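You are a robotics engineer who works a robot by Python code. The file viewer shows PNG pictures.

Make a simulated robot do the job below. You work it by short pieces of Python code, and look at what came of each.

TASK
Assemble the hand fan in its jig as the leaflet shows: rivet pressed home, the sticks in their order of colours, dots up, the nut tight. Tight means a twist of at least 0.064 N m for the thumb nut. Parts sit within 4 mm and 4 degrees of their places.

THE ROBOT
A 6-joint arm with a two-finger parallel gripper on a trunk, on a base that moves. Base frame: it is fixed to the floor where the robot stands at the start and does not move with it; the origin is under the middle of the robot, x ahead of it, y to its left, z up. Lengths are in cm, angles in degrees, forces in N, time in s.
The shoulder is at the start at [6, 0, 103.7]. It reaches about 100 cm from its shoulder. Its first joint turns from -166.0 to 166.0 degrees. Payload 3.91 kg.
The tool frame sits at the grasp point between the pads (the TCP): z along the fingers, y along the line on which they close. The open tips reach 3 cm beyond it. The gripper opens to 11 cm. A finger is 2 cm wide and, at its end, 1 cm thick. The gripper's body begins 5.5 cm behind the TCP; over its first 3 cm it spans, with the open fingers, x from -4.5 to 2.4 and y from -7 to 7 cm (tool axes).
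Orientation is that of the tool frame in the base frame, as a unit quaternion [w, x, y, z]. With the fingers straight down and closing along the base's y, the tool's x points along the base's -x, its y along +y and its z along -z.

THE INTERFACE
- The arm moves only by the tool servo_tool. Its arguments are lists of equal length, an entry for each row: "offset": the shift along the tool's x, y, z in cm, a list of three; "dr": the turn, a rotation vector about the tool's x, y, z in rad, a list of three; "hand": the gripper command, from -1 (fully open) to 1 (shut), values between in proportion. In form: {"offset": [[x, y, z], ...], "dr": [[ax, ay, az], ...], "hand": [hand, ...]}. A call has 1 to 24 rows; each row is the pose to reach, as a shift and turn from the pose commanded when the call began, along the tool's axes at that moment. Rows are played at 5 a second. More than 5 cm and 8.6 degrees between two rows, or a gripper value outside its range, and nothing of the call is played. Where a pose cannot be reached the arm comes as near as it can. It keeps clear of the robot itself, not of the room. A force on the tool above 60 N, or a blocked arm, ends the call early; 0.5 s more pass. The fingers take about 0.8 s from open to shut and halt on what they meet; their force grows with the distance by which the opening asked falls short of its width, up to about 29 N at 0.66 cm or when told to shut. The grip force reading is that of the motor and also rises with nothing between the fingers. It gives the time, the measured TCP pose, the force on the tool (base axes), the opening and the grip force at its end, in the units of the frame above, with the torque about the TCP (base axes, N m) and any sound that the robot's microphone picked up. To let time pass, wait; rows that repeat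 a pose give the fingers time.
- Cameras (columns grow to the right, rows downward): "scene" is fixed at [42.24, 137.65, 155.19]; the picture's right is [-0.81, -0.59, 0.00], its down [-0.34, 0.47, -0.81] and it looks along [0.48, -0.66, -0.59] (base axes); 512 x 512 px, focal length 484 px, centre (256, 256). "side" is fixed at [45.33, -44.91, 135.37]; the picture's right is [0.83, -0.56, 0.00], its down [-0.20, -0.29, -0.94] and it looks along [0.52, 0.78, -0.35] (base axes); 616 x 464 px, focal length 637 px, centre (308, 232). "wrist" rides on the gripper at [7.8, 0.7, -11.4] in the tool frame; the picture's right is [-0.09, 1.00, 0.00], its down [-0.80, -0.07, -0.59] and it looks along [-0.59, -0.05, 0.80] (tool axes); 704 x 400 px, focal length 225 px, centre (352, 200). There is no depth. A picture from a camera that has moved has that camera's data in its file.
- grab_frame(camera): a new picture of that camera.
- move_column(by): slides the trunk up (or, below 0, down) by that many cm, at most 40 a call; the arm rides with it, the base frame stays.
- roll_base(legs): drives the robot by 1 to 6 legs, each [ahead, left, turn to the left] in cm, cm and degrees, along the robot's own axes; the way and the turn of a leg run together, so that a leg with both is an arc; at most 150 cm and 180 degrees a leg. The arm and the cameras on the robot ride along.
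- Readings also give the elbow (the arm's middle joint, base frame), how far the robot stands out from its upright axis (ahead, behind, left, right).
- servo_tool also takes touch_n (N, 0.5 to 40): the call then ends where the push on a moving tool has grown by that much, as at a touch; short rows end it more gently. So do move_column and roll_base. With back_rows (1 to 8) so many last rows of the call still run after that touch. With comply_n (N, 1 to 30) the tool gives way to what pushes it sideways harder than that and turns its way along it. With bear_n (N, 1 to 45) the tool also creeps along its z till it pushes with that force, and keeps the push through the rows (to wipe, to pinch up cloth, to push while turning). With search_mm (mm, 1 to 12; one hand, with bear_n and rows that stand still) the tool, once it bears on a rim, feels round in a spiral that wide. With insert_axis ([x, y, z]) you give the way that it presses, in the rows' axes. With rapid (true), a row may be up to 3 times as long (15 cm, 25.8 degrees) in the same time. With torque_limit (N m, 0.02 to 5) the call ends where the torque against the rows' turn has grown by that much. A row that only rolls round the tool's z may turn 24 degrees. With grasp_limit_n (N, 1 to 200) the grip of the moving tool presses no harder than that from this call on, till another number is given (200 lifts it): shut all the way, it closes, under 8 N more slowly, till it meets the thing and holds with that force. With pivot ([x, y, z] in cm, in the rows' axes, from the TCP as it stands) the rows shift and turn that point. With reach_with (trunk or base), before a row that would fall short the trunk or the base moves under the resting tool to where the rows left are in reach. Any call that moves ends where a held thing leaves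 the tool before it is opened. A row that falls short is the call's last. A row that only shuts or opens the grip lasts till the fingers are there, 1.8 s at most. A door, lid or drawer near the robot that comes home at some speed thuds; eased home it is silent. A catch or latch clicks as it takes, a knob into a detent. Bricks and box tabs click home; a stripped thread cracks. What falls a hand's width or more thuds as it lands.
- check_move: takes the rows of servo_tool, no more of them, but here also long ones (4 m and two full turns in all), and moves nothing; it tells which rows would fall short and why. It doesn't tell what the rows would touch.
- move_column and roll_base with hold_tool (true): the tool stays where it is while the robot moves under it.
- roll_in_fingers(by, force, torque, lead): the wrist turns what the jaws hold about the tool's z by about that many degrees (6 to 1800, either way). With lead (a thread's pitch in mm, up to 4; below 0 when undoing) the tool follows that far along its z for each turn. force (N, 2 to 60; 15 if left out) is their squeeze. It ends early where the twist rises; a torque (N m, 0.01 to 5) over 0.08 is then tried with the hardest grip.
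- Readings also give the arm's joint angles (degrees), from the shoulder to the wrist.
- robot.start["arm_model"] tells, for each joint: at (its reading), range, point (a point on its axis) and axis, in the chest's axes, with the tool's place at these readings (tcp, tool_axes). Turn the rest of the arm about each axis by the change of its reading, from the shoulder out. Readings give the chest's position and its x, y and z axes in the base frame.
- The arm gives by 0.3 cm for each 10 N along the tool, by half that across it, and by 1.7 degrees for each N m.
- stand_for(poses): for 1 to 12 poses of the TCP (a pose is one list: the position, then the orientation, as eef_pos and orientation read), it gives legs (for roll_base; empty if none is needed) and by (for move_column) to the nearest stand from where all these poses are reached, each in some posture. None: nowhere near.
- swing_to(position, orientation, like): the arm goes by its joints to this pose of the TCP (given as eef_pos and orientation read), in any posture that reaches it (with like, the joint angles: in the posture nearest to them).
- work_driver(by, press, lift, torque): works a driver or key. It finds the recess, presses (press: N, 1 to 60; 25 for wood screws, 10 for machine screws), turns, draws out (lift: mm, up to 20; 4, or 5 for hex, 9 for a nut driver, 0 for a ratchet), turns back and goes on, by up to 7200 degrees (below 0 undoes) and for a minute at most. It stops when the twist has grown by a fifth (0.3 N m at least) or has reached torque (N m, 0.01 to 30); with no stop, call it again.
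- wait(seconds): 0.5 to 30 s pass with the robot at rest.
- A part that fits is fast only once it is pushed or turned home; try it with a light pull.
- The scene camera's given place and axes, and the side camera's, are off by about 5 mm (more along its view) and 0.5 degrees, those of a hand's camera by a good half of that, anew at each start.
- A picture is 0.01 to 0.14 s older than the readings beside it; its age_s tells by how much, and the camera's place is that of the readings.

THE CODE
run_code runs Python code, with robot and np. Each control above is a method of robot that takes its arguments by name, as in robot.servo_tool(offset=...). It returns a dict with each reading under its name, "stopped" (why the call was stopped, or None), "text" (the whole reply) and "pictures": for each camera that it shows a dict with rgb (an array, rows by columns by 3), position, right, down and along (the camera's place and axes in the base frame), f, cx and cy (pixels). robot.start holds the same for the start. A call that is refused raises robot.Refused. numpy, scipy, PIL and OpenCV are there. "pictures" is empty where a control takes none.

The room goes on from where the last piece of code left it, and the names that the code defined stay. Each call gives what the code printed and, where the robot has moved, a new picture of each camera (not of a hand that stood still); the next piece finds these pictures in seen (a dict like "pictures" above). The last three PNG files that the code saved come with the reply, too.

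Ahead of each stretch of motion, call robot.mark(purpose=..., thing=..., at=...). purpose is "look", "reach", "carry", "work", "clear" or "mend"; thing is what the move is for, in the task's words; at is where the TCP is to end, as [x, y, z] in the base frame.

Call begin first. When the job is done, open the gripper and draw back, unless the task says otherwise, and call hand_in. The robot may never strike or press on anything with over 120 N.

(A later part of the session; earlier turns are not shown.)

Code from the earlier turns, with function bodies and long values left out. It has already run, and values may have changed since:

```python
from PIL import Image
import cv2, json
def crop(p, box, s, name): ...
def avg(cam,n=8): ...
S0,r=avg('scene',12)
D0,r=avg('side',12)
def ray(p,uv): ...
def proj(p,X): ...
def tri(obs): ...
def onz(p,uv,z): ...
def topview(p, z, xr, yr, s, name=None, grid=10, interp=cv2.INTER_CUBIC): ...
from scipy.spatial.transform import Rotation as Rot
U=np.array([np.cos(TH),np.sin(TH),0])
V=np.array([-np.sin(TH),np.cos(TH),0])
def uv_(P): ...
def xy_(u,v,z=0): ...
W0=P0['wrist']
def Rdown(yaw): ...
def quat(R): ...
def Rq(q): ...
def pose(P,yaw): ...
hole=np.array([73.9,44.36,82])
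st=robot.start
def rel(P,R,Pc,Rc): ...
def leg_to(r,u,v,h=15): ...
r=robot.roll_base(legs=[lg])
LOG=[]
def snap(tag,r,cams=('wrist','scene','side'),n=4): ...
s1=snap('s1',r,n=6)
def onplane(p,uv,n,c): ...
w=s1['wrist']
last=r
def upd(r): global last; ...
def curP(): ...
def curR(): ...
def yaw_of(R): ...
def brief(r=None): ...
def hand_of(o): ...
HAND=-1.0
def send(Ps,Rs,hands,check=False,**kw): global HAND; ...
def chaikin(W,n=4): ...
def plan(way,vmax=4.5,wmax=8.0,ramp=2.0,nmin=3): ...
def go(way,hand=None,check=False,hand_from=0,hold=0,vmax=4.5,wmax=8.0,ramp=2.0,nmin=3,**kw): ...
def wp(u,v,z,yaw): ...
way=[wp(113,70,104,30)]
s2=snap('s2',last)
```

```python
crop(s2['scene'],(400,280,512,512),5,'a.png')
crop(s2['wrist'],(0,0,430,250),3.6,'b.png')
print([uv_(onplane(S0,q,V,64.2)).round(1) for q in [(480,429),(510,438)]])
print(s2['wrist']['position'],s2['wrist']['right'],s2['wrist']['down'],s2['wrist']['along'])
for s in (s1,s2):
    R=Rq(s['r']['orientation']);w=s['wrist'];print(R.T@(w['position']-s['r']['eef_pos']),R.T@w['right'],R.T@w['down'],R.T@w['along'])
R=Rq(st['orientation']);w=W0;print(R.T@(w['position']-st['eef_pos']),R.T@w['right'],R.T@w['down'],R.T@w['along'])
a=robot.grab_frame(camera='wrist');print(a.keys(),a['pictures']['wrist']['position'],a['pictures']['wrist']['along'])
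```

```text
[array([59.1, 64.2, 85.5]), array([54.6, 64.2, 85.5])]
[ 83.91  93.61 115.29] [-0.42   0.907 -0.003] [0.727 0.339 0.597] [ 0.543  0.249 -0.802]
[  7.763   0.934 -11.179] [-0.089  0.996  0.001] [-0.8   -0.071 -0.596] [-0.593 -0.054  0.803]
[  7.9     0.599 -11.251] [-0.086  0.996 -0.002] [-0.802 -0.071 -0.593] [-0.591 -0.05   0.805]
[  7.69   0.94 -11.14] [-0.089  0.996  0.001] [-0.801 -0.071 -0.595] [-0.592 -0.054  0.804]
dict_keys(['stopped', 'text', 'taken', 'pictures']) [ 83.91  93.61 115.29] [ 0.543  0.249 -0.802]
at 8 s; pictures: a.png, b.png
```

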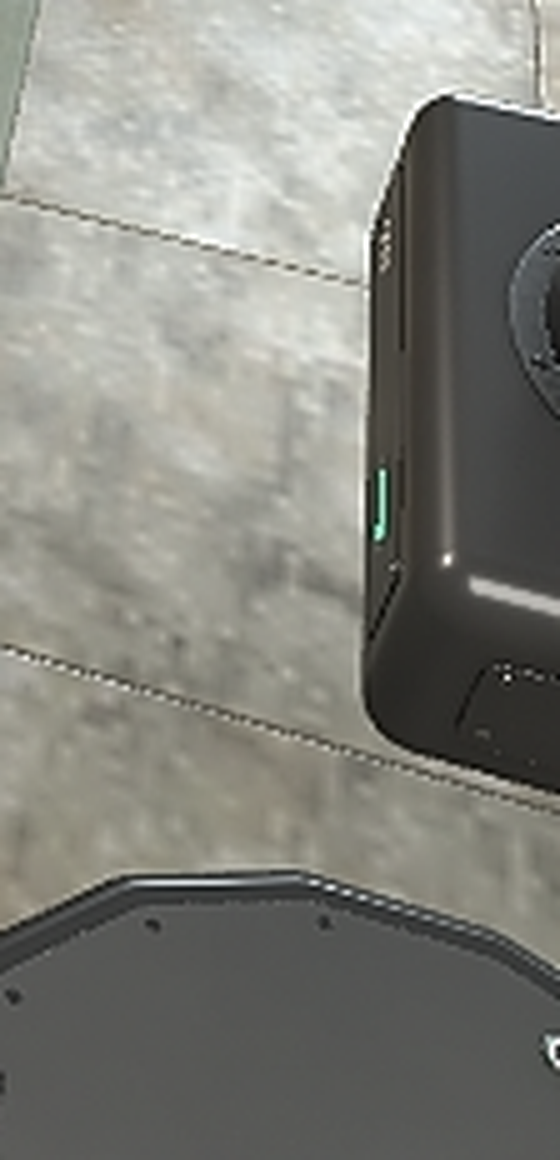

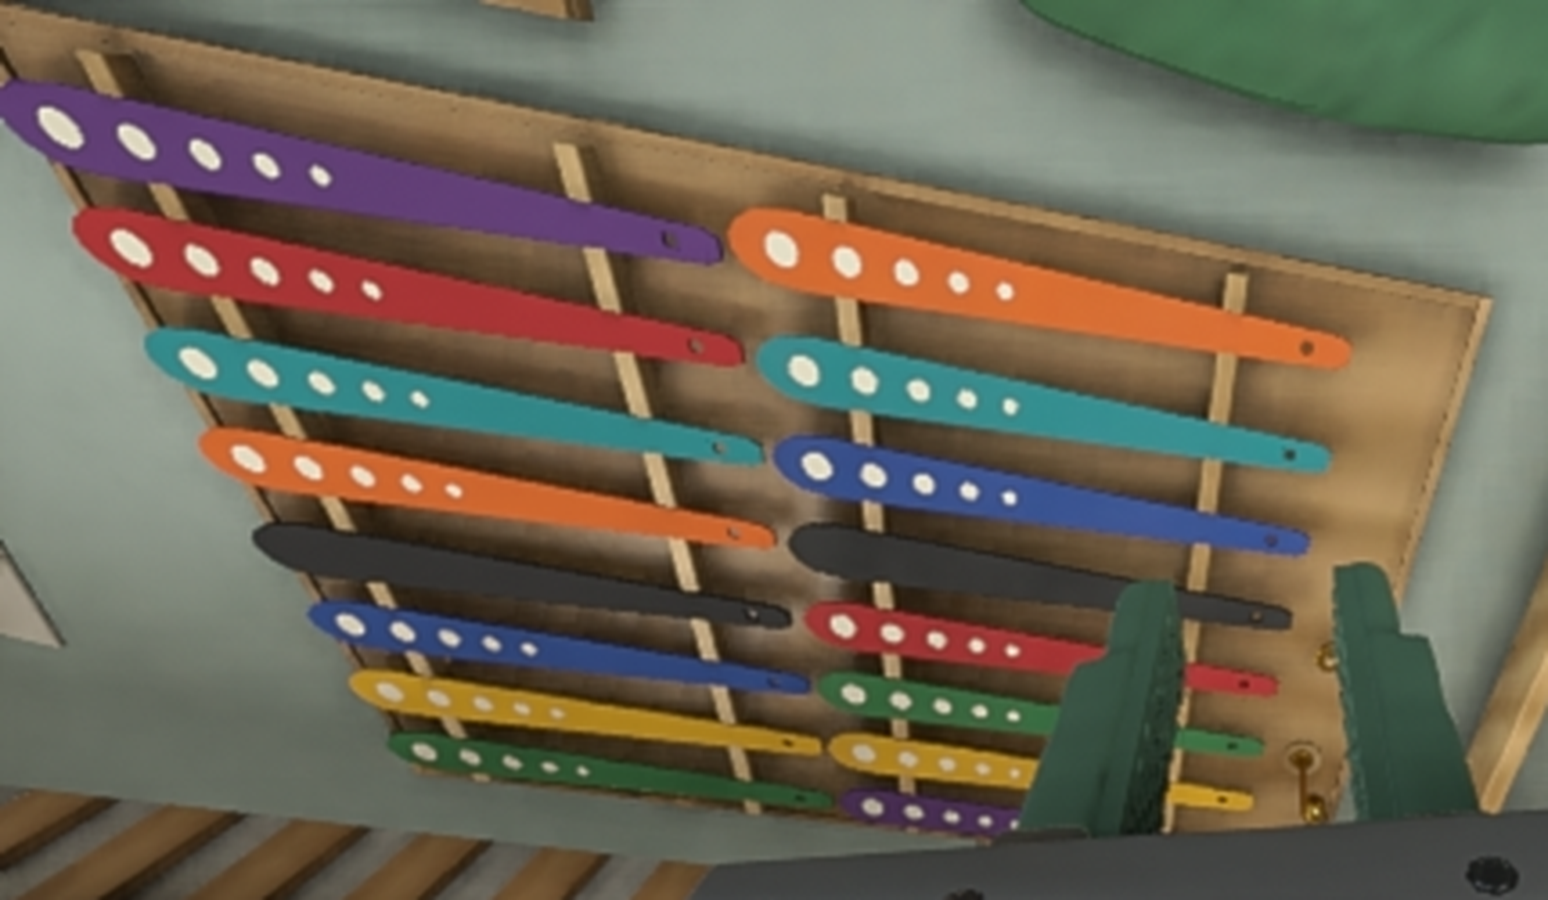

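```python
lg=leg_to(last,59,53,15.2);print(lg)
robot.mark(purpose='reach',thing='rivet',at=xy_(128.3,71,104).tolist())
upd(robot.roll_base(legs=[lg]));brief();print(last['robot x, y, heading'],last['chest position'],last['chest axes'])
s3=snap('s3',last)
crop(s3['wrist'],(200,0,500,240),5,'a.png')
```

```text
[15.233341271193758, 0.9848279526442161, 0.0]
t 10.2 P [105.4, 102.03, 104.08] uv [128.22  71.27] yaw 29.91 tilt [ 0.39 -0.13] F [-0.7, -0.5, 0.0] T [-0.01, -0.01, 0.04] open 3.05 gf 0.0 trunk [-53.7, 0.3] stop None
[43.24, 66.65, 15.5] [43.42, 66.89, 112.17] [[0.9642, 0.2653, -0.002], [-0.2653, 0.9642, -0.0008], [0.0017, 0.0013, 1.0]]
at 10 s; pictures: scene, wrist, side, a.png
```

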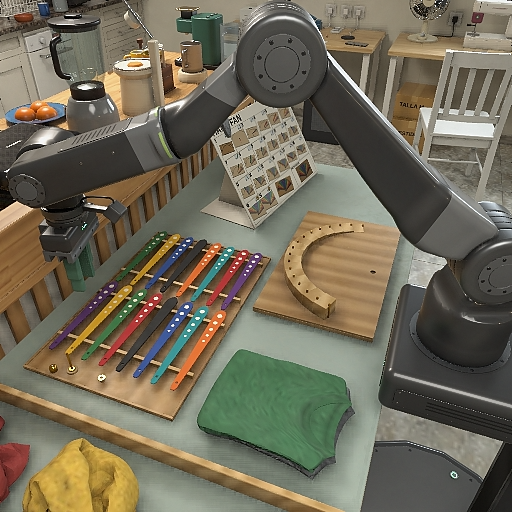

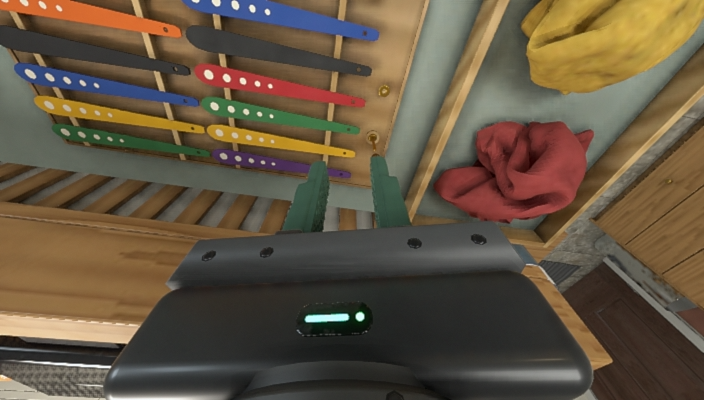

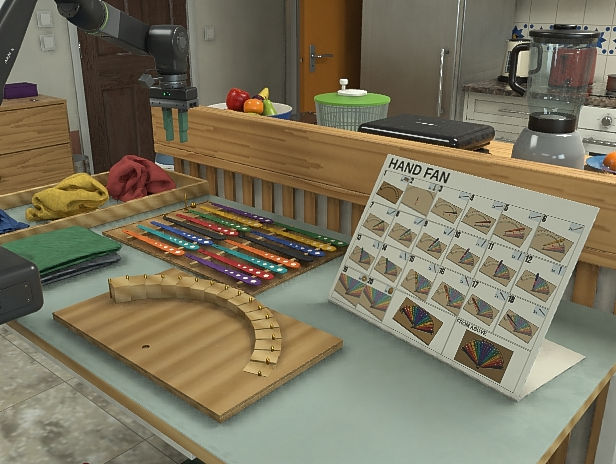

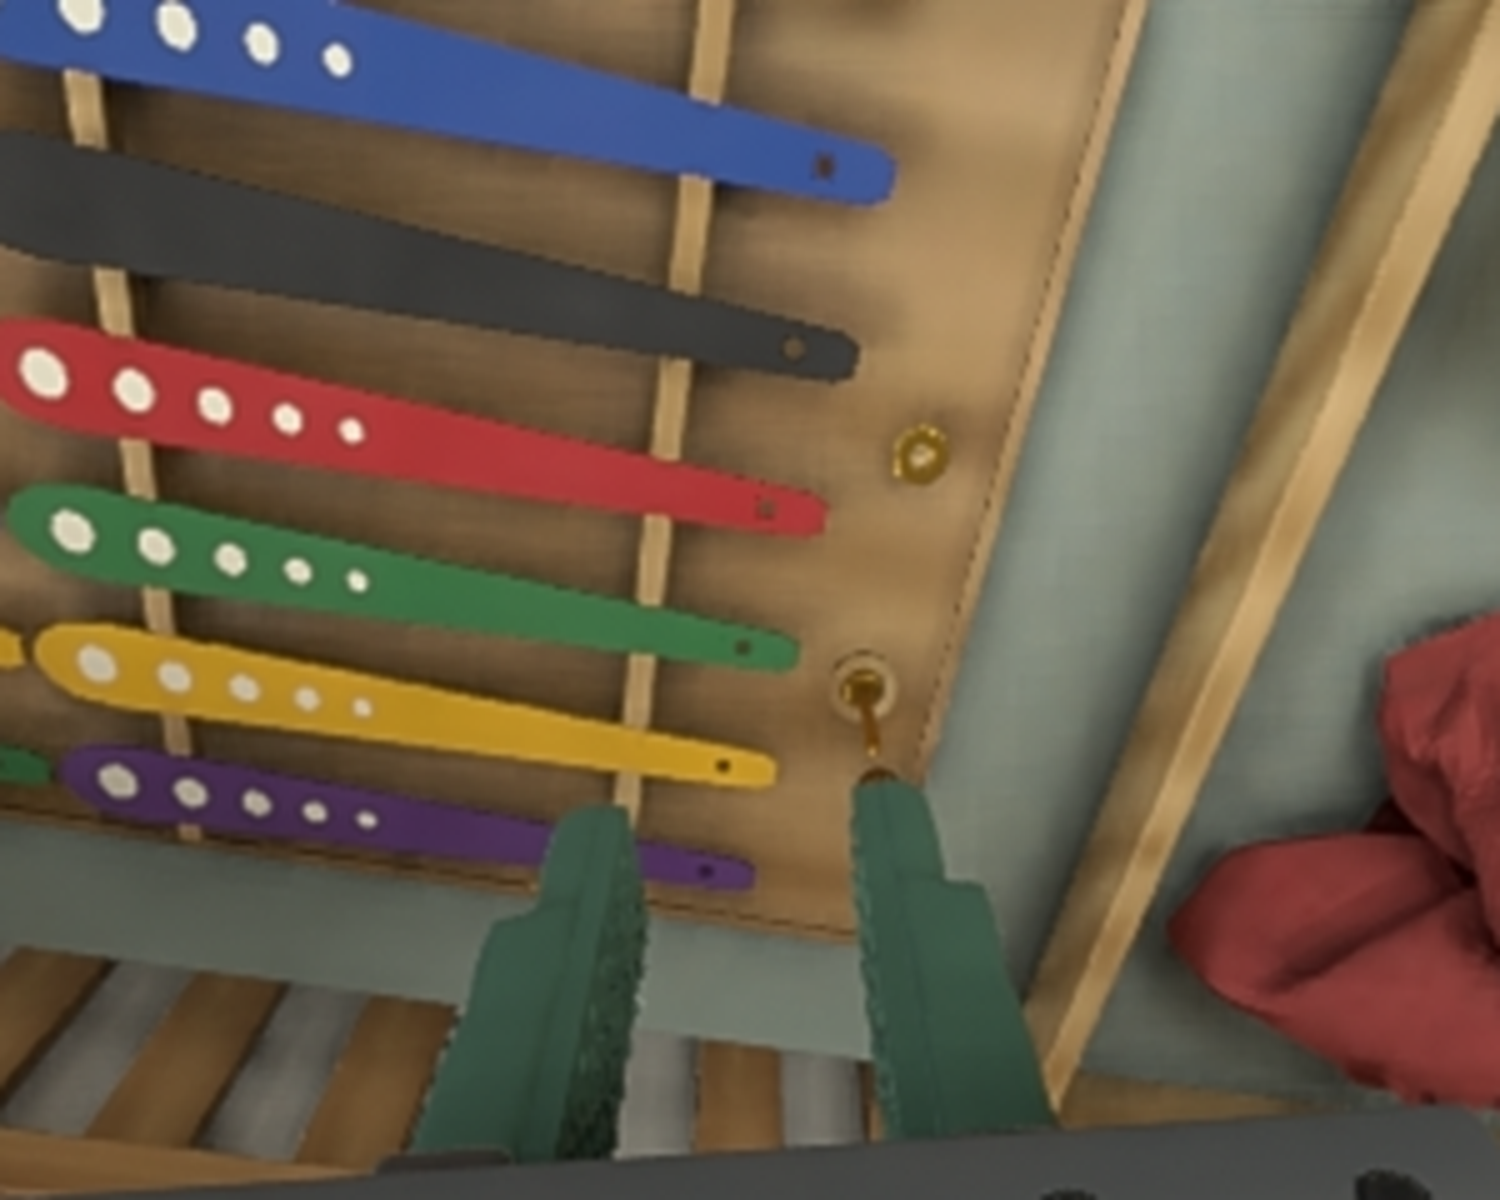

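```python
for s in (s2,s3):
    R=Rq(s['r']['orientation']);w=s['wrist'];print(R.T@(w['position']-s['r']['eef_pos']),R.T@w['right'],R.T@w['down'],R.T@w['along'],s['r']['joint angles'])
from scipy import ndimage as ndi
from scipy.optimize import least_squares
def dots(p,thr=150):
    im=p['rgb'].astype(float); mn=im.min(2); mx=im.max(2)
    m=(mn>thr)&(mx-mn<50)
    lab,n=ndi.label(m);out=[]
    for i,sl in enumerate(ndi.find_objects(lab)):
        a=(lab[sl]==i+1).sum()
        if a<2 or a>900: continue
        y0,y1,x0,x1=sl[0].start-3,sl[0].stop+3,sl[1].start-3,sl[1].stop+3
        if y0<0 or x0<0 or y1>im.shape[0] or x1>im.shape[1]: continue
        mk=(lab[y0:y1,x0:x1]==i+1); d1=ndi.binary_dilation(mk,iterations=2); ring=ndi.binary_dilation(mk,iterations=3)&~d1
        g=im[y0:y1,x0:x1]@[.299,.587,.114]; c=np.median(im[y0:y1,x0:x1][ring],0)
        if c.max()-c.min()<45: continue
        bg=np.median(g[ring]); fg=np.percentile(g[mk],60)
        if fg-bg<20: continue
        w=np.clip((g-bg)/(fg-bg),0,1)*d1; w[w<0.15]=0
        yy,xx=np.mgrid[y0:y1,x0:x1]
        out.append([(w*xx).sum()/w.sum()+.5,(w*yy).sum()/w.sum()+.5,w.sum()])
    return np.array(out)
for nm,p in (('s2',s2['wrist']),('s3',s3['wrist']),('S',S0),('s1',s1['wrist'])):
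    d=dots(p);X=np.array([uv_(onz(p,q,82.2)) for q in d])
    ok=(X[:,0]>108)&(X[:,0]<142)&(X[:,1]>24)&(X[:,1]<62)
    X=X[ok];print(nm,len(X))
    o=np.lexsort((X[:,1],np.round((X[:,0]-112)/3.96)))
    k=np.round((X[o,0]-112)/3.96)
    for kk in np.unique(k): print(int(kk),' '.join('%.2f/%.2f'%tuple(x[:2]) for x in X[o][k==kk]))
```

```text
[  7.9     0.599 -11.251] [-0.086  0.996 -0.002] [-0.802 -0.071 -0.593] [-0.591 -0.05   0.805] [-21.1, 55.3, 0.0, 53.1, -0.2, 71.3, 6.6]
[  7.777   0.544 -11.32 ] [-0.089  0.996 -0.001] [-0.802 -0.072 -0.593] [-0.591 -0.051  0.805] [-21.1, 55.3, 0.0, 53.2, -0.2, 71.3, 6.7]
s2 42
0 112.41/29.33 112.41/31.58 112.41/33.63 112.40/35.49 112.40/37.14 111.99/52.23 111.99/54.48 111.99/56.54 111.99/58.39 111.98/60.06
1 115.92/29.39 115.92/31.63 115.91/33.68 115.92/35.53 115.92/37.20 116.10/52.35 116.09/54.60 116.09/56.66 116.10/58.52 116.09/60.17
2 119.82/29.41 119.82/31.65 119.82/33.70 119.82/35.56 119.81/37.22 119.90/52.27 119.91/54.52 119.91/56.57 119.91/58.42 119.91/60.09
3 123.61/29.20 123.61/31.44 123.61/33.50
4 127.60/52.27 127.61/54.52 127.59/56.56
5 131.51/29.48 131.52/31.72 131.51/33.76 131.50/35.62 131.50/37.27
6 135.36/29.48
s3 21
2 120.33/58.32 120.34/59.98
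3 124.02/35.15 124.02/36.81
4 128.05/52.13 128.06/54.38 128.06/56.44 128.06/58.31 128.06/59.97
5 131.95/29.23 131.95/31.48 131.96/33.53 131.96/35.39 131.96/37.06 132.04/58.30 132.04/59.97
6 135.78/29.21 135.77/31.40 135.88/52.14 135.89/54.40 135.89/56.44
S 47
0 112.24/27.85 112.21/30.23 112.26/32.32 112.20/34.29 112.19/35.98 111.89/51.58 111.91/53.88 111.91/56.01 111.90/57.89 111.91/59.64
1 115.84/27.87 115.87/30.22 115.85/32.31 115.84/34.25 115.84/36.00 116.12/51.64 116.12/53.99 116.16/56.08 116.14/58.00 116.12/59.69
2 119.87/27.84 119.89/30.11 119.87/32.33 119.93/34.19 119.91/35.94 121.00/44.72 118.75/44.76 120.08/51.49 120.06/53.82 120.07/55.94 120.09/57.88 120.06/59.59
3 123.81/27.56 123.82/29.87
4 128.02/51.42 128.04/53.69 128.01/55.84 128.04/57.77 128.06/59.44
5 132.04/27.70 132.05/29.98 131.97/32.20 132.00/34.11 132.10/51.39 132.11/53.71 132.10/55.81 132.14/59.44
s1 25
0 111.88/33.37 111.90/35.24 111.90/36.90 111.54/51.96 111.53/54.23 111.54/56.26
1 115.54/29.33 117.41/31.22 115.41/31.36 115.39/33.41 115.38/35.30 115.64/52.09 115.63/54.33 115.65/56.38 115.66/58.23 115.62/59.89
2 119.22/29.16 119.27/31.40 119.24/33.44 119.24/35.27 119.28/36.94 117.99/45.27 119.26/52.00 119.30/56.28 119.33/58.17
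at 10 s; pictures: none, as the robot has not moved
```

```python
def patch(p,C,ex,ey,hx,hy,s=40,interp=cv2.INTER_CUBIC):
    """rectified patch around 3D point C; columns along ex, rows along ey (cm, s px per cm)"""
    a=np.arange(-int(hx*s),int(hx*s)+1)/s;b=np.arange(-int(hy*s),int(hy*s)+1)/s
    A,B=np.meshgrid(a,b);X=np.asarray(C)+A[...,None]*ex+B[...,None]*ey
    uv=proj(p,X).astype(np.float32)-0.5
    H,Wd=p['rgb'].shape[:2]
    ok=(uv[...,0]>0)&(uv[...,0]<Wd-1)&(uv[...,1]>0)&(uv[...,1]<H-1)
    return cv2.remap(p['rgb'].astype(np.float32),uv[...,0],uv[...,1],interp),A,B,ok
DOTD=np.array([0,2.25,4.3,6.15,7.81]); DOTR=np.array([.62,.55,.48,.41,.34])
def find_dot(p,C,rad):
    C=np.array(C,float)
    for it in range(4):
        im,A,B,ok=patch(p,C,U,V,rad+.45,rad+.45,25,cv2.INTER_LINEAR)
        rr=np.hypot(A,B)
        if not ok[rr<rad+.25].all(): return None
        g=im@[.299,.587,.114]
        ring=(rr>rad+.15)&(rr<rad+.35)
        bg=np.median(g[ring]);fg=np.percentile(g[rr<rad+.2],85)
        if fg-bg<20 or im.min(2).max()<120: return None
        w=np.clip(((g-bg)/(fg-bg)-.3)/.4,0,1)*(rr<rad+(.45 if it<2 else .2))*(ndi.gaussian_filter(im.min(2),1)>0.55*im.min(2).max())
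        if w.sum()<5: return None
        C=C+U*(w*A).sum()/w.sum()+V*(w*B).sum()/w.sum()
    ra=np.sqrt(w.sum()/np.pi)/25
    if abs(ra-rad)>.13 or np.std(g[ring])>0.25*(fg-bg): return None
    return proj(p,C),ra
COL=[['purple','red','teal','orange','black','blue','yellow','green'],['orange','teal','blue','black','red','green','yellow','purple']]
U0=[[112.4,115.92,119.82,123.61,127.6,131.51,135.36,139.2],[111.99,116.1,119.9,123.7,127.6,131.6,135.45,139.3]]
V0=[[29.33,29.39,29.41,29.2,29.4,29.48,29.48,29.5],[52.23,52.35,52.27,52.3,52.27,52.3,52.3,52.3]]
def dotobs(p,du=0,dv=0,z=82.2,sticks=None):
    out=[]
    for rw in (0,1):
        for k in range(8):
            if COL[rw][k]=='black' or (sticks is not None and (rw,k) not in sticks): continue
            for j in range(5):
                C=xy_(U0[rw][k]+du,V0[rw][k]+dv+DOTD[j],z)
                if (C-p['position'])@p['along']<3: continue
                f=find_dot(p,C,DOTR[j])
                if f is not None: out.append((rw*8+k,j,f[0],f[1]))
    return out
obs={'s1':dotobs(s1['wrist'],-.5,-.25),'s2':dotobs(s2['wrist']),'s3':dotobs(s3['wrist'],.43,-.18)}
for k,o in obs.items(): print(k,len(o),[np.round(np.mean([x[3] for x in o if x[1]==j]),2) for j in range(5)])
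def camR(p): 
    M=np.array([p['right'],p['down'],p['along']]).T; u_,_,vt=np.linalg.svd(M);return u_@vt
def mkcam(p,C,R):
    q=dict(p);q['position']=np.array(C);q['right'],q['down'],q['along']=R[:,0],R[:,1],R[:,2];return q
def corr(p,he,dv=np.zeros(6)):
    R=camR(p);C=np.array(p['position'])+R@he[:3]+dv[:3]
    return mkcam(p,C,Rot.from_rotvec(dv[3:]).as_matrix()@R@Rot.from_rotvec(he[3:]).as_matrix())
views={'s1':s1['wrist'],'s2':s2['wrist'],'s3':s3['wrist']}
def unpack(x):
    return x[:6],x[6],np.r_[0,x[7:11]],x[11:11+48].reshape(16,3),x[59:].reshape(-1,6)
def res(x):
    he,z,dd,S,dv=unpack(x);R=[]
    for i,(k,p) in enumerate(views.items()):
        c=corr(p,he,dv[i]);o=obs[k]
        si=np.array([a[0] for a in o]);j=np.array([a[1] for a in o]);q=np.array([a[2] for a in o])
        X=(S[si,0]+dd[j]*S[si,2])[:,None]*U+(S[si,1]+dd[j])[:,None]*V+[0,0,z]
        R.append(((proj(c,X)-q)/0.12).ravel());R.append(dv[i]/np.r_[[.05]*3,[.002]*3])
    R+= [he/np.r_[[.25]*3,[.005]*3],(S[:,0]-np.ravel(U0))/3,(S[:,1]-np.ravel(V0))/3,S[:,2]/.01]
    return np.concatenate(R)
x0=np.r_[np.zeros(6),82.2,DOTD[1:],np.c_[np.ravel(U0),np.ravel(V0),np.zeros(16)].ravel(),np.zeros(6*len(views))]
sol=least_squares(res,x0,loss='soft_l1');he,z,dd,S,dv=unpack(sol.x)
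print('he',he[:3],np.degrees(he[3:]),'z',z,dd);print(S);print(dv[:,:3],np.degrees(dv[:,3:]));print(np.median(np.abs(sol.fun))*.12)
```

```text
s1 25 [np.float64(0.56), np.float64(0.49), np.float64(0.43), np.float64(0.37), np.float64(0.33)]
s2 70 [np.float64(0.56), np.float64(0.49), np.float64(0.42), np.float64(0.36), np.float64(0.3)]
s3 38 [np.float64(0.56), np.float64(0.48), np.float64(0.41), np.float64(0.35), np.float64(0.29)]
he [0.06  0.063 0.043] [-0.281 -0.143  0.028] z 81.621112034415 [0.    2.298 4.393 6.29  7.986]
[[112.737  28.514   0.001]
 [116.323  28.535   0.002]
 [120.316  28.525   0.001]
 [124.199  28.283   0.002]
 [127.6    29.4     0.   ]
 [132.309  28.493   0.001]
 [136.294  28.483   0.002]
 [140.303  28.465   0.001]
 [112.37   51.904   0.001]
 [116.568  52.007   0.001]
 [120.446  51.901   0.003]
 [123.7    52.3     0.   ]
 [128.341  51.871   0.001]
 [132.392  51.861   0.002]
 [136.328  51.859   0.003]
 [140.324  51.842   0.003]]
[[ 0.004 -0.021 -0.016]
 [ 0.047  0.008  0.019]
 [-0.073  0.014 -0.002]] [[ 0.019 -0.103 -0.034]
 [-0.031 -0.004 -0.053]
 [-0.007  0.041  0.078]]
0.0264402848103402
at 10 s; pictures: none, as the robot has not moved
```

```python
def cropg(p,box,s,name=None,marks=(),step=5):
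    im=np.array(Image.fromarray(p['rgb']).crop(box).resize((int((box[2]-box[0])*s),int((box[3]-box[1])*s)),Image.BICUBIC))
    for x in range(box[0],box[2]):
        if x%step==0:
            c=int((x-box[0])*s);cv2.line(im,(c,0),(c,8),(255,255,255),1)
            if x%(2*step)==0: cv2.putText(im,str(x),(c-12,20),0,0.4,(255,255,255),1)
    for y in range(box[1],box[3]):
        if y%step==0:
            c=int((y-box[1])*s);cv2.line(im,(0,c),(8,c),(255,255,255),1)
            if y%(2*step)==0: cv2.putText(im,str(y),(10,c+4),0,0.4,(255,255,255),1)
    for m in marks:
        cv2.drawMarker(im,(int(round((m[0]-box[0])*s)),int(round((m[1]-box[1])*s))),(255,0,255),cv2.MARKER_CROSS,9,1)
    if name: Image.fromarray(im).save(name)
    return im
def tipmarks(w,r,o):
    R=Rq(r['orientation']);P=np.array(r['eef_pos'])
    return [proj(w,P+R@np.array([x,sy*(o/2+t),z])) for x in (-1,1) for sy in (-1,1) for t in (0,1) for z in (3,0)]
w=corr(W0,he);mk=tipmarks(w,st,10.99)
a=cropg(w,(225,145,295,235),10,marks=mk);b=cropg(w,(410,135,480,225),10,marks=mk)
Image.fromarray(np.hstack([a,b])).save('a.png')
w=corr(s3['wrist'],he);mk=tipmarks(w,s3['r'],3.05)
cropg(w,(280,140,420,235),10,'b.png',marks=mk);
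cropg(s3['side'],(140,80,210,150),14,'c.png',marks=tipmarks(D0,s3['r'],3.05));
```

```text
at 10 s; pictures: a.png, b.png, c.png
```

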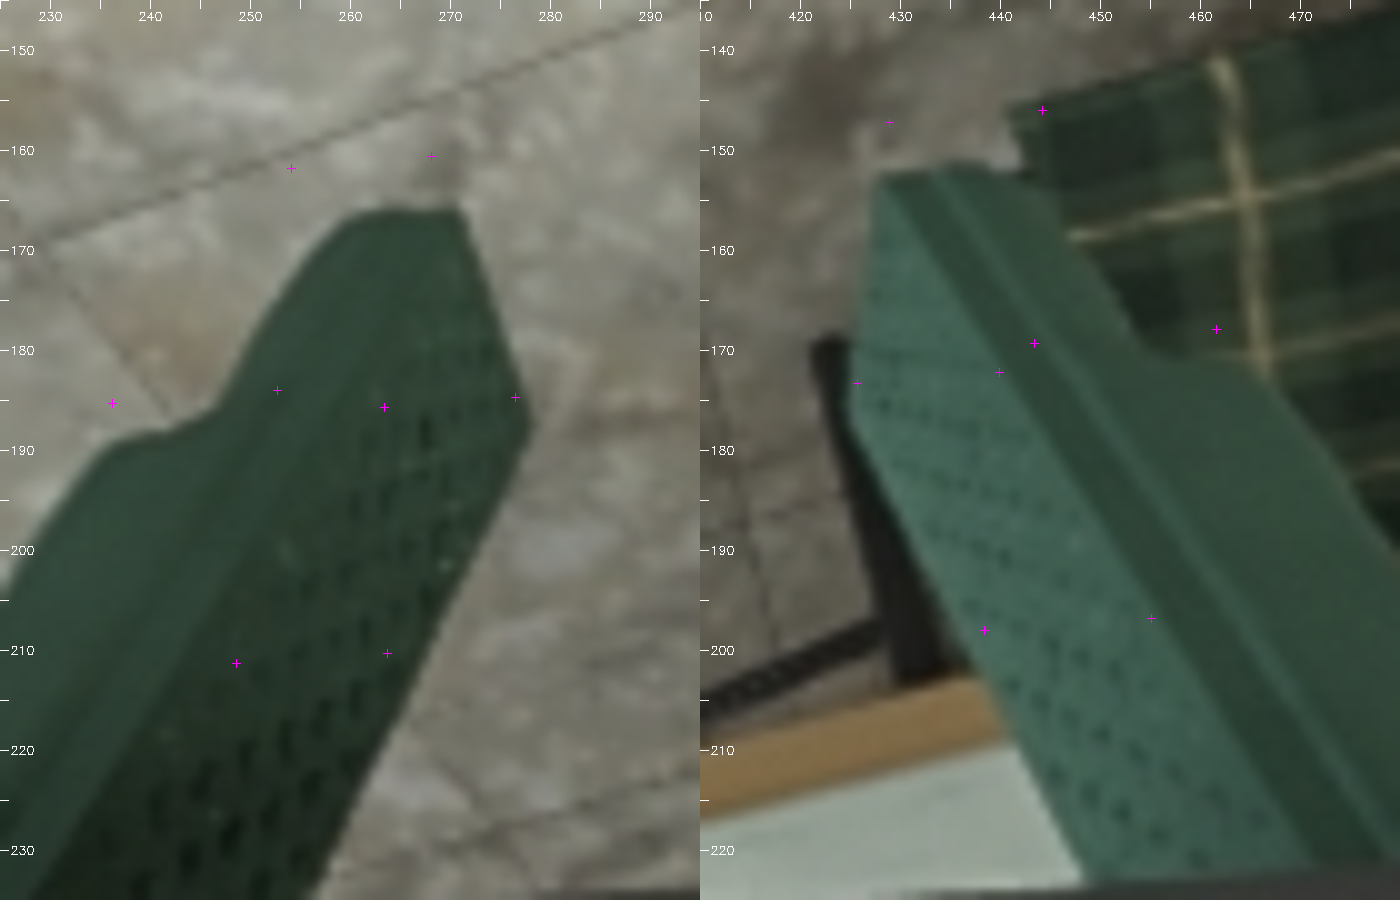

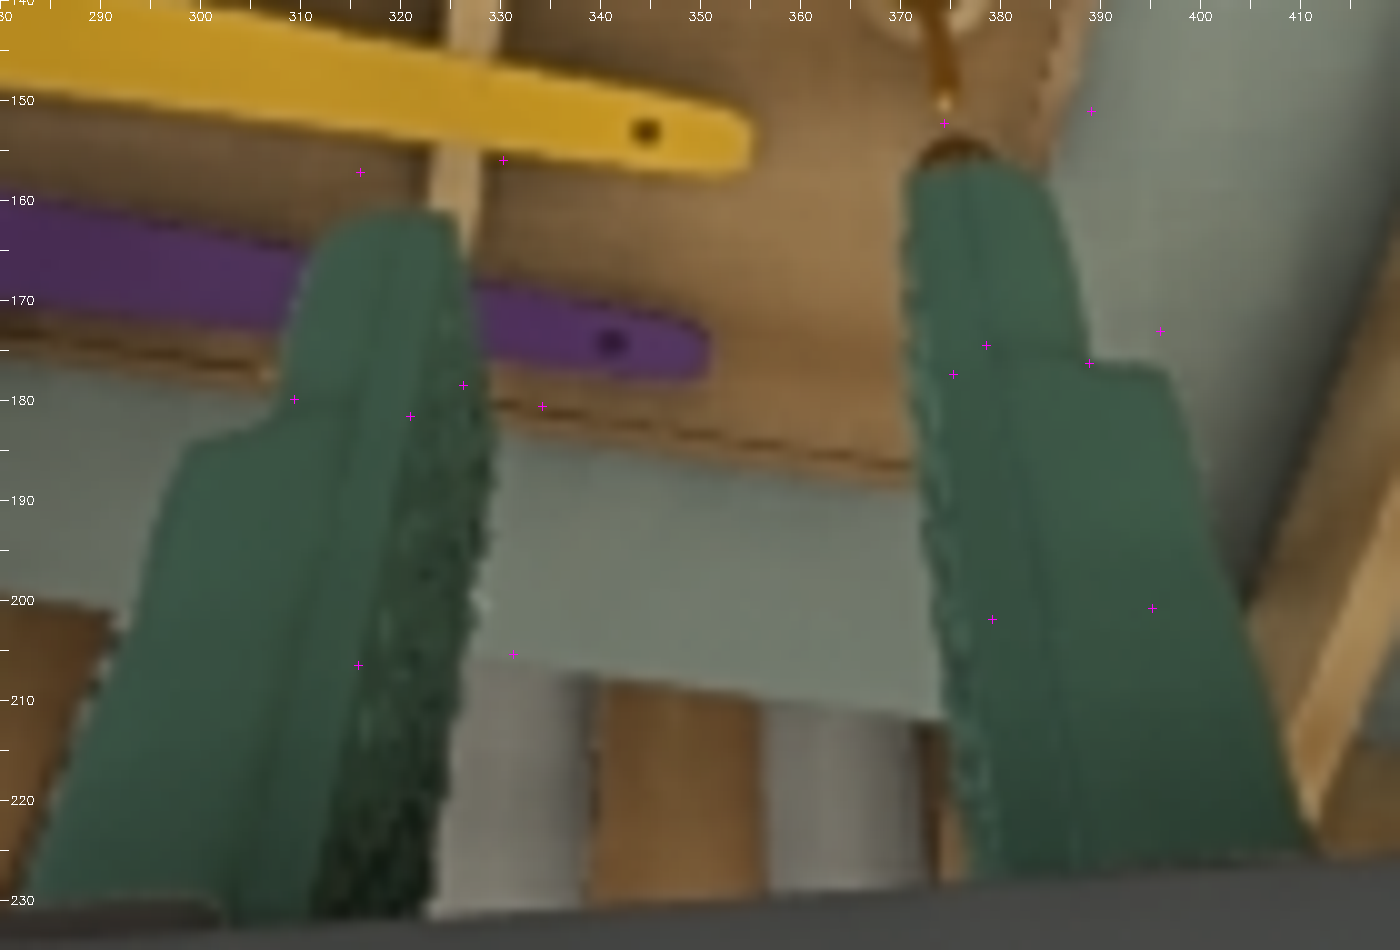

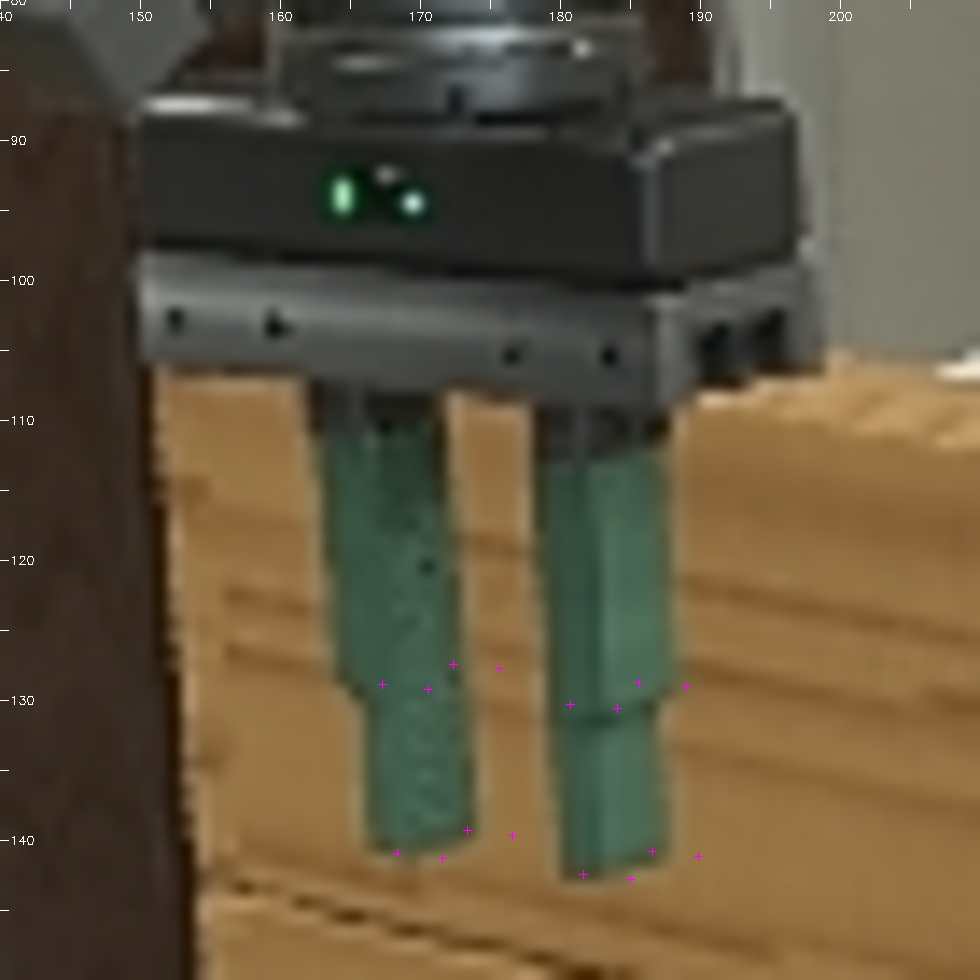

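```python
# camera rotation in the tool frame (mean of readings, corrected)
Rs=[Rq(r_['orientation']).T@camR(corr(w_,he)) for r_,w_ in ((st,W0),(s1['r'],s1['wrist']),(s2['r'],s2['wrist']),(s3['r'],s3['wrist']))]
Rtc=Rot.from_matrix(Rs).mean().as_matrix();print(Rtc.T)
fo=[((1,-1,10.99),(271.3,165.7)),((-1,-1,10.99),(278.3,187.5)),((1,1,10.99),(427.3,152.2)),((-1,1,10.99),(424.8,176.5)),((1,-1,3.05),(325.3,161.3)),((1,1,3.05),(370.5,157.3))]
def fres(x):
    c=mkcam(W0,x[:3],Rtc);return np.r_[np.concatenate([proj(c,[sx*x[3],sy*(o/2+x[4]),3])-q for (sx,sy,o),q in fo]),x[4]/.1]
so=least_squares(fres,[7.8,.7,-11.3,.92,0]);print(so.x,so.fun)
Ctc=so.x[:3]
w2,w3=corr(s2['wrist'],he,dv[1]),corr(s3['wrist'],he,dv[2])
for nm,a,b in (('base',(361.7,210.3),(372.7,137.8)),('washer',(369.5,182.3),(384.2,91))):
    X,e=tri([(w2,np.array(a)),(w3,np.array(b))]);print(nm,X,uv_(X),e)
X=tri([(w2,np.array((361.7,210.3))),(w3,np.array((372.7,137.8)))])[0]
print([(z,proj(w3,[X[0],X[1],z]).round(1)) for z in (84,84.5,85,85.5)])
def tool_from_cam(w):
    R=camR(w)@Rtc.T;return np.array(w['position'])-R@Ctc,R
for s,w in ((s1,corr(s1['wrist'],he)),(s2,corr(s2['wrist'],he)),(s3,corr(s3['wrist'],he))):
    P,R=tool_from_cam(w);print(P-s['r']['eef_pos'],np.degrees(R[:2,2]),yaw_of(R))
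```

```text
[[-0.09   0.996  0.001]
 [-0.798 -0.071 -0.598]
 [-0.596 -0.055  0.801]]
[  8.105   0.967 -11.478   0.954   0.06 ] [-0.304 -0.216  0.232  0.022  0.217  0.485 -0.095 -0.106  0.26  -0.277 -0.303  0.073  0.596]
base [109.449 107.361  80.39 ] [133.507  75.375  80.39 ] [array([0.1, 0. ]), array([-0.1, -0. ])]
washer [102.581 105.51   80.968] [126.394  75.365  80.968] [array([-0., -0.]), array([0., 0.])]
[(84, array([374.3, 147.1])), (84.5, array([374.5, 148.5])), (85, array([374.8, 149.9])), (85.5, array([375.1, 151.4]))]
[ 0.428  0.116 -0.281] [-0.097 -0.074] 15.239198677518868
[ 0.375 -0.108 -0.235] [ 0.268 -0.088] 29.90677971858926
[ 0.522 -0.117 -0.163] [ 0.297 -0.118] 29.88696192700105
at 10 s; pictures: none, as the robot has not moved
```

```python
CMD=[np.array(last['eef_pos'],float),tool_from_cam(corr(s3['wrist'],he))[1]]
def curP(): return CMD[0].copy()
def curR(): return CMD[1].copy()
def resync(rot=False):
    CMD[0]=np.array(last['eef_pos'],float)
    if rot: CMD[1]=Rq(last['orientation'])
def send(Ps,Rs,hands,check=False,**kw):
    global HAND
    P,R=curP(),curR()
    off=[(R.T@(np.asarray(p)-P)).tolist() for p in Ps]
    dr=[Rot.from_matrix(R.T@q).as_rotvec().tolist() for q in Rs]
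    hands=[float(h) for h in hands]
    if check: return robot.check_move(offset=off,dr=dr,hand=hands)['text']
    r=robot.servo_tool(offset=off,dr=dr,hand=hands,**kw); HAND=hands[-1]
    upd(r);CMD[0]=np.array(Ps[-1],float);CMD[1]=np.array(Rs[-1])
    if r['stopped'] or 'bear_n' in kw or 'comply_n' in kw:
        resync();print('  [resynced]')
    return r
def snap(tag,r=None,cams=('wrist',),n=4):
    r=r or last
    d={'tag':tag,'r':{k:v for k,v in r.items() if k!='pictures'},'cmd':(CMD[0].copy(),CMD[1].copy())}
    for c in cams: d[c]=avg(c,n)[0]
    LOG.append(d)
    P,R=tool_from_cam(corr(d['wrist'],he))
    print('  ',tag,'read-cmd',(np.array(r['eef_pos'])-CMD[0]).round(2),'cam-cmd',(P-CMD[0]).round(2),'rot read',np.degrees(Rot.from_matrix(Rq(r['orientation'])@CMD[1].T).as_rotvec()).round(2),'rot cam',np.degrees(Rot.from_matrix(R@CMD[1].T).as_rotvec()).round(2))
    return d
robot.mark(purpose='reach',thing='rivet',at=[109.0,107.45,85.0])
go([[108.6,106.9,96,30],[109.0,107.45,90,30]],hand=hand_of(2.4));brief()
s4=snap('s4')
cropg(s4['wrist'],(280,70,440,210),8,'a.png');
```

```text
t 11.7 P [109.02, 107.14, 89.91] uv [133.04  75.27] yaw 29.91 tilt [-0.03  0.11] F [-0.2, -0.5, -0.3] T [0.0, 0.01, -0.01] open 2.42 gf 0.1 trunk [-53.7, 0.3] stop None
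    ["joints allow a turn about the tool's z of: [160.0, -180.0]"]
   s4 read-cmd [ 0.02 -0.31 -0.09] cam-cmd [ 0.55 -0.17 -0.16] rot read [ 0.11  0.03 -0.09] rot cam [ 0.16  0.09 -0.01]
at 12 s; pictures: scene, wrist, side, a.png
```

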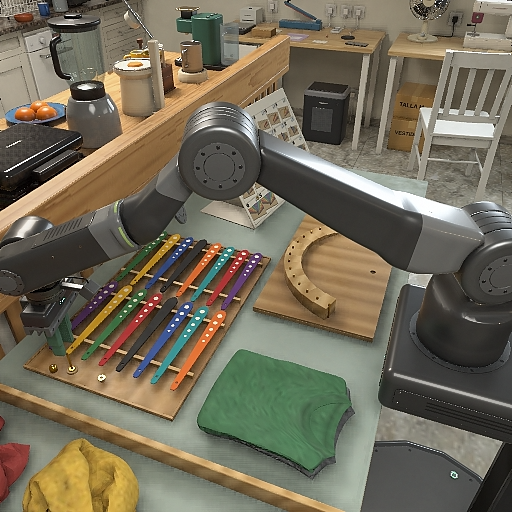

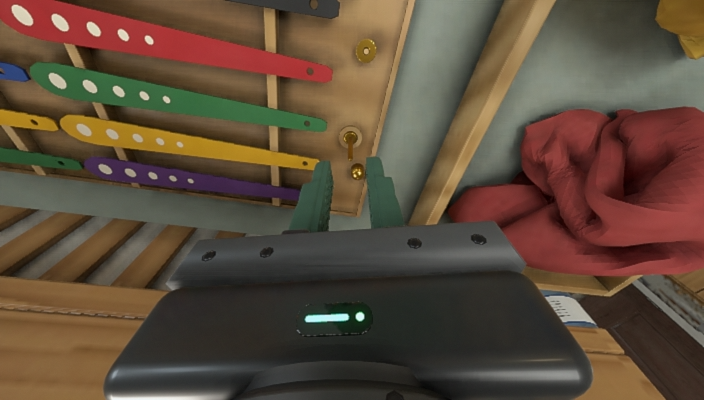

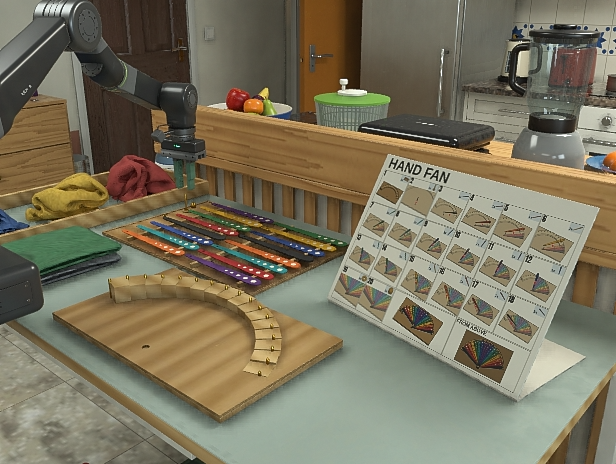

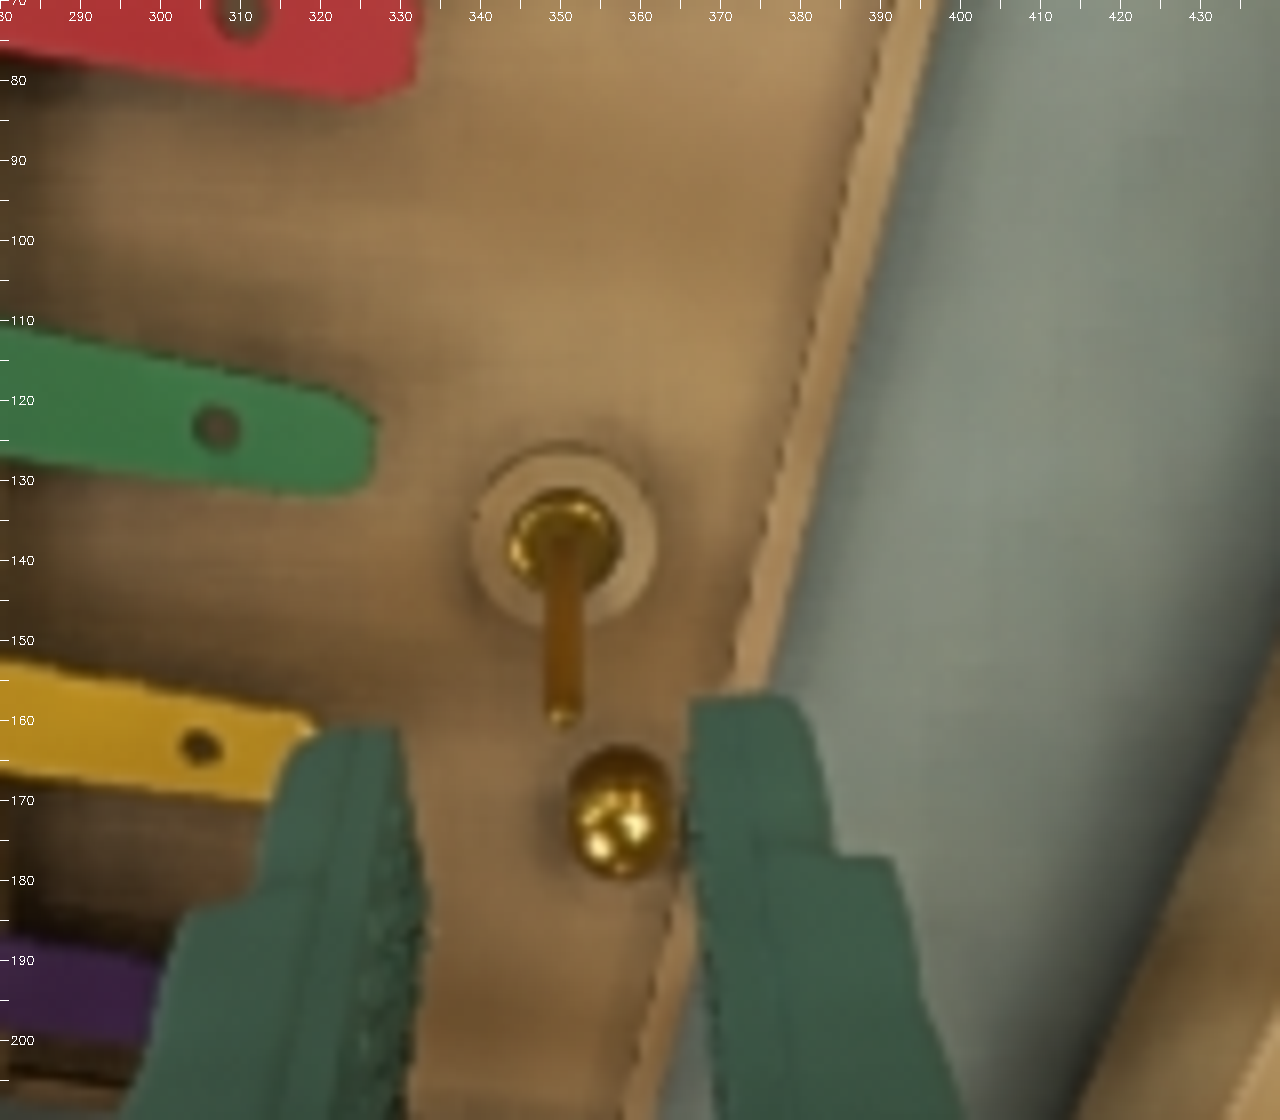

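```python
Cg=np.array([7.8,.7,-11.4])
he[:3]=Rtc.T@(Ctc-Cg);he0=he.copy()
U0=[list(S[:8,0]-.3),list(S[8:,0]-.3)];V0=[list(S[:8,1]+.1),list(S[8:,1]+.1)]
U0[0][4]=128;U0[1][3]=124.1;V0[0][4]=28.5;V0[1][3]=52
DOTD=np.array([0,2.3,4.4,6.3,8.0]);DOTR=np.array([.56,.49,.42,.36,.30]);ZS=81.7
views['s4']=s4['wrist']
for k in views: obs[k]=dotobs(corr(views[k],he),z=ZS);print(k,len(obs[k]))
def bundle(sp=.02,sr=.0005):
    def res(x):
        h,z,dd,S,dv=unpack(x);R=[]
        for i,(k,p) in enumerate(views.items()):
            c=corr(p,h,dv[i]);o=obs[k]
            si=np.array([a[0] for a in o]);j=np.array([a[1] for a in o]);q=np.array([a[2] for a in o])
            X=(S[si,0]+dd[j]*S[si,2])[:,None]*U+(S[si,1]+dd[j])[:,None]*V+[0,0,z]
            R.append(((proj(c,X)-q)/0.1).ravel());R.append(dv[i]/np.r_[[sp]*3,[sr]*3])
        R+= [(h-np.r_[he0[:3],0,0,0])/np.r_[[.06]*3,[.005]*3],(S[:,0]-np.ravel(U0))/3,(S[:,1]-np.ravel(V0))/3,S[:,2]/.01,(dd-DOTD)/.002]
        return np.concatenate(R)
    x0=np.r_[he,ZS,DOTD[1:],np.c_[np.ravel(U0),np.ravel(V0),np.zeros(16)].ravel(),np.zeros(6*len(views))]
    sol=least_squares(res,x0,loss='soft_l1');h,z,dd,S,dv=unpack(sol.x)
    print('he',h[:3],np.degrees(h[3:]),'z',z,dd,'med px',np.median(np.abs(sol.fun))*.1)
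    for k,d in zip(views,dv): print(k,d[:3],np.degrees(d[3:]))
    return h,z,S,dv
h,z,S,dv=bundle(.05,.002)
ws=[corr(views[k],h,dv[i]) for i,k in enumerate(views)]
X,e=tri([(ws[1],np.array((361.7,210.3))),(ws[2],np.array((372.7,137.8))),(ws[3],np.array((350.6,137.8)))]);print(X,e)
P,R=tool_from_cam(ws[3]);print('in tool',R.T@(X-P))
print([(z,proj(ws[3],[X[0],X[1],z]).round(1)) for z in (84,84.5,85,85.5)])
```

```text
s1 28
s2 70
s3 38
s4 19
he [ 0.228 -0.203 -0.25 ] [-0.228 -0.175  0.039] z 81.62432228269313 [0.  2.3 4.4 6.3 8. ] med px 0.02347808415757413
s1 [-0.015 -0.109 -0.016] [-0.003 -0.126 -0.059]
s2 [0.06  0.017 0.002] [-0.003 -0.032 -0.032]
s3 [-0.044  0.029 -0.027] [0.02  0.001 0.102]
s4 [0.009 0.004 0.055] [-0.041  0.111 -0.012]
[109.065 107.358  80.407] [array([0., 0.]), array([-0.1, -0. ]), array([0.1, 0. ])]
in tool [-0.043  0.079  9.543]
[(84, array([350.6, 153.8])), (84.5, array([350.6, 156.5])), (85, array([350.6, 159.2])), (85.5, array([350.5, 162.1]))]
at 12 s; pictures: none, as the robot has not moved
```

```python
X,e=tri([(ws[0],np.array((143.1,25.4))),(corr(W0,h),np.array((606.3,203.5)))]);print('jig hole',X,uv_(X),e)
X,e=tri([(ws[0],np.array((20+1456/4.5,777/4.5))),(ws[1],np.array((570/3.6,17/3.6)))]);print('corner',X,uv_(X),e)
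he=h.copy()
tgt=curP()+curR()@np.array([-0.04,0.08,5.1])
go([list(tgt)+[30]],vmax=2.0,hold=0);brief()
send([tgt]*2,[Rdown(30)]*2,[1,1]);brief()
s5=snap('s5')
cropg(s5['wrist'],(300,110,400,230),10,'a.png');
```

```text
jig hole [74.364 44.651 81.234] [83.387 23.882 81.234] [array([ 0.3, -1. ]), array([-0.3,  0.6])]
corner [90.804 72.259 81.219] [106.412  46.295  81.219] [array([ 0., -0.]), array([-0.,  0.])]
t 13.0 P [109.08, 107.42, 84.99] uv [133.17  75.53] yaw 29.91 tilt [0.05 0.25] F [0.2, -0.5, -0.4] T [0.0, 0.01, 0.01] open 2.42 gf 0.1 trunk [-53.7, 0.3] stop None
    ["joints allow a turn about the tool's z of: [160.0, -180.0]"]
t 14.0 P [109.12, 107.39, 84.98] uv [133.2   75.49] yaw 29.91 tilt [-0.03  0.11] F [-0.6, 0.8, 0.5] T [0.01, -0.03, 0.01] open 0.33 gf 29.0 trunk [-53.7, 0.3] stop None
    ['mean force: [0.15, 0.23, 0.07]', "joints allow a turn about the tool's z of: [160.0, -180.0]"]
   s5 read-cmd [ 0.13 -0.15  0.08] cam-cmd [ 0.14 -0.15 -0.17] rot read [ 0.11  0.03 -0.09] rot cam [ 0.01  0.17 -0.1 ]
at 14 s; pictures: scene, wrist, side, a.png
```

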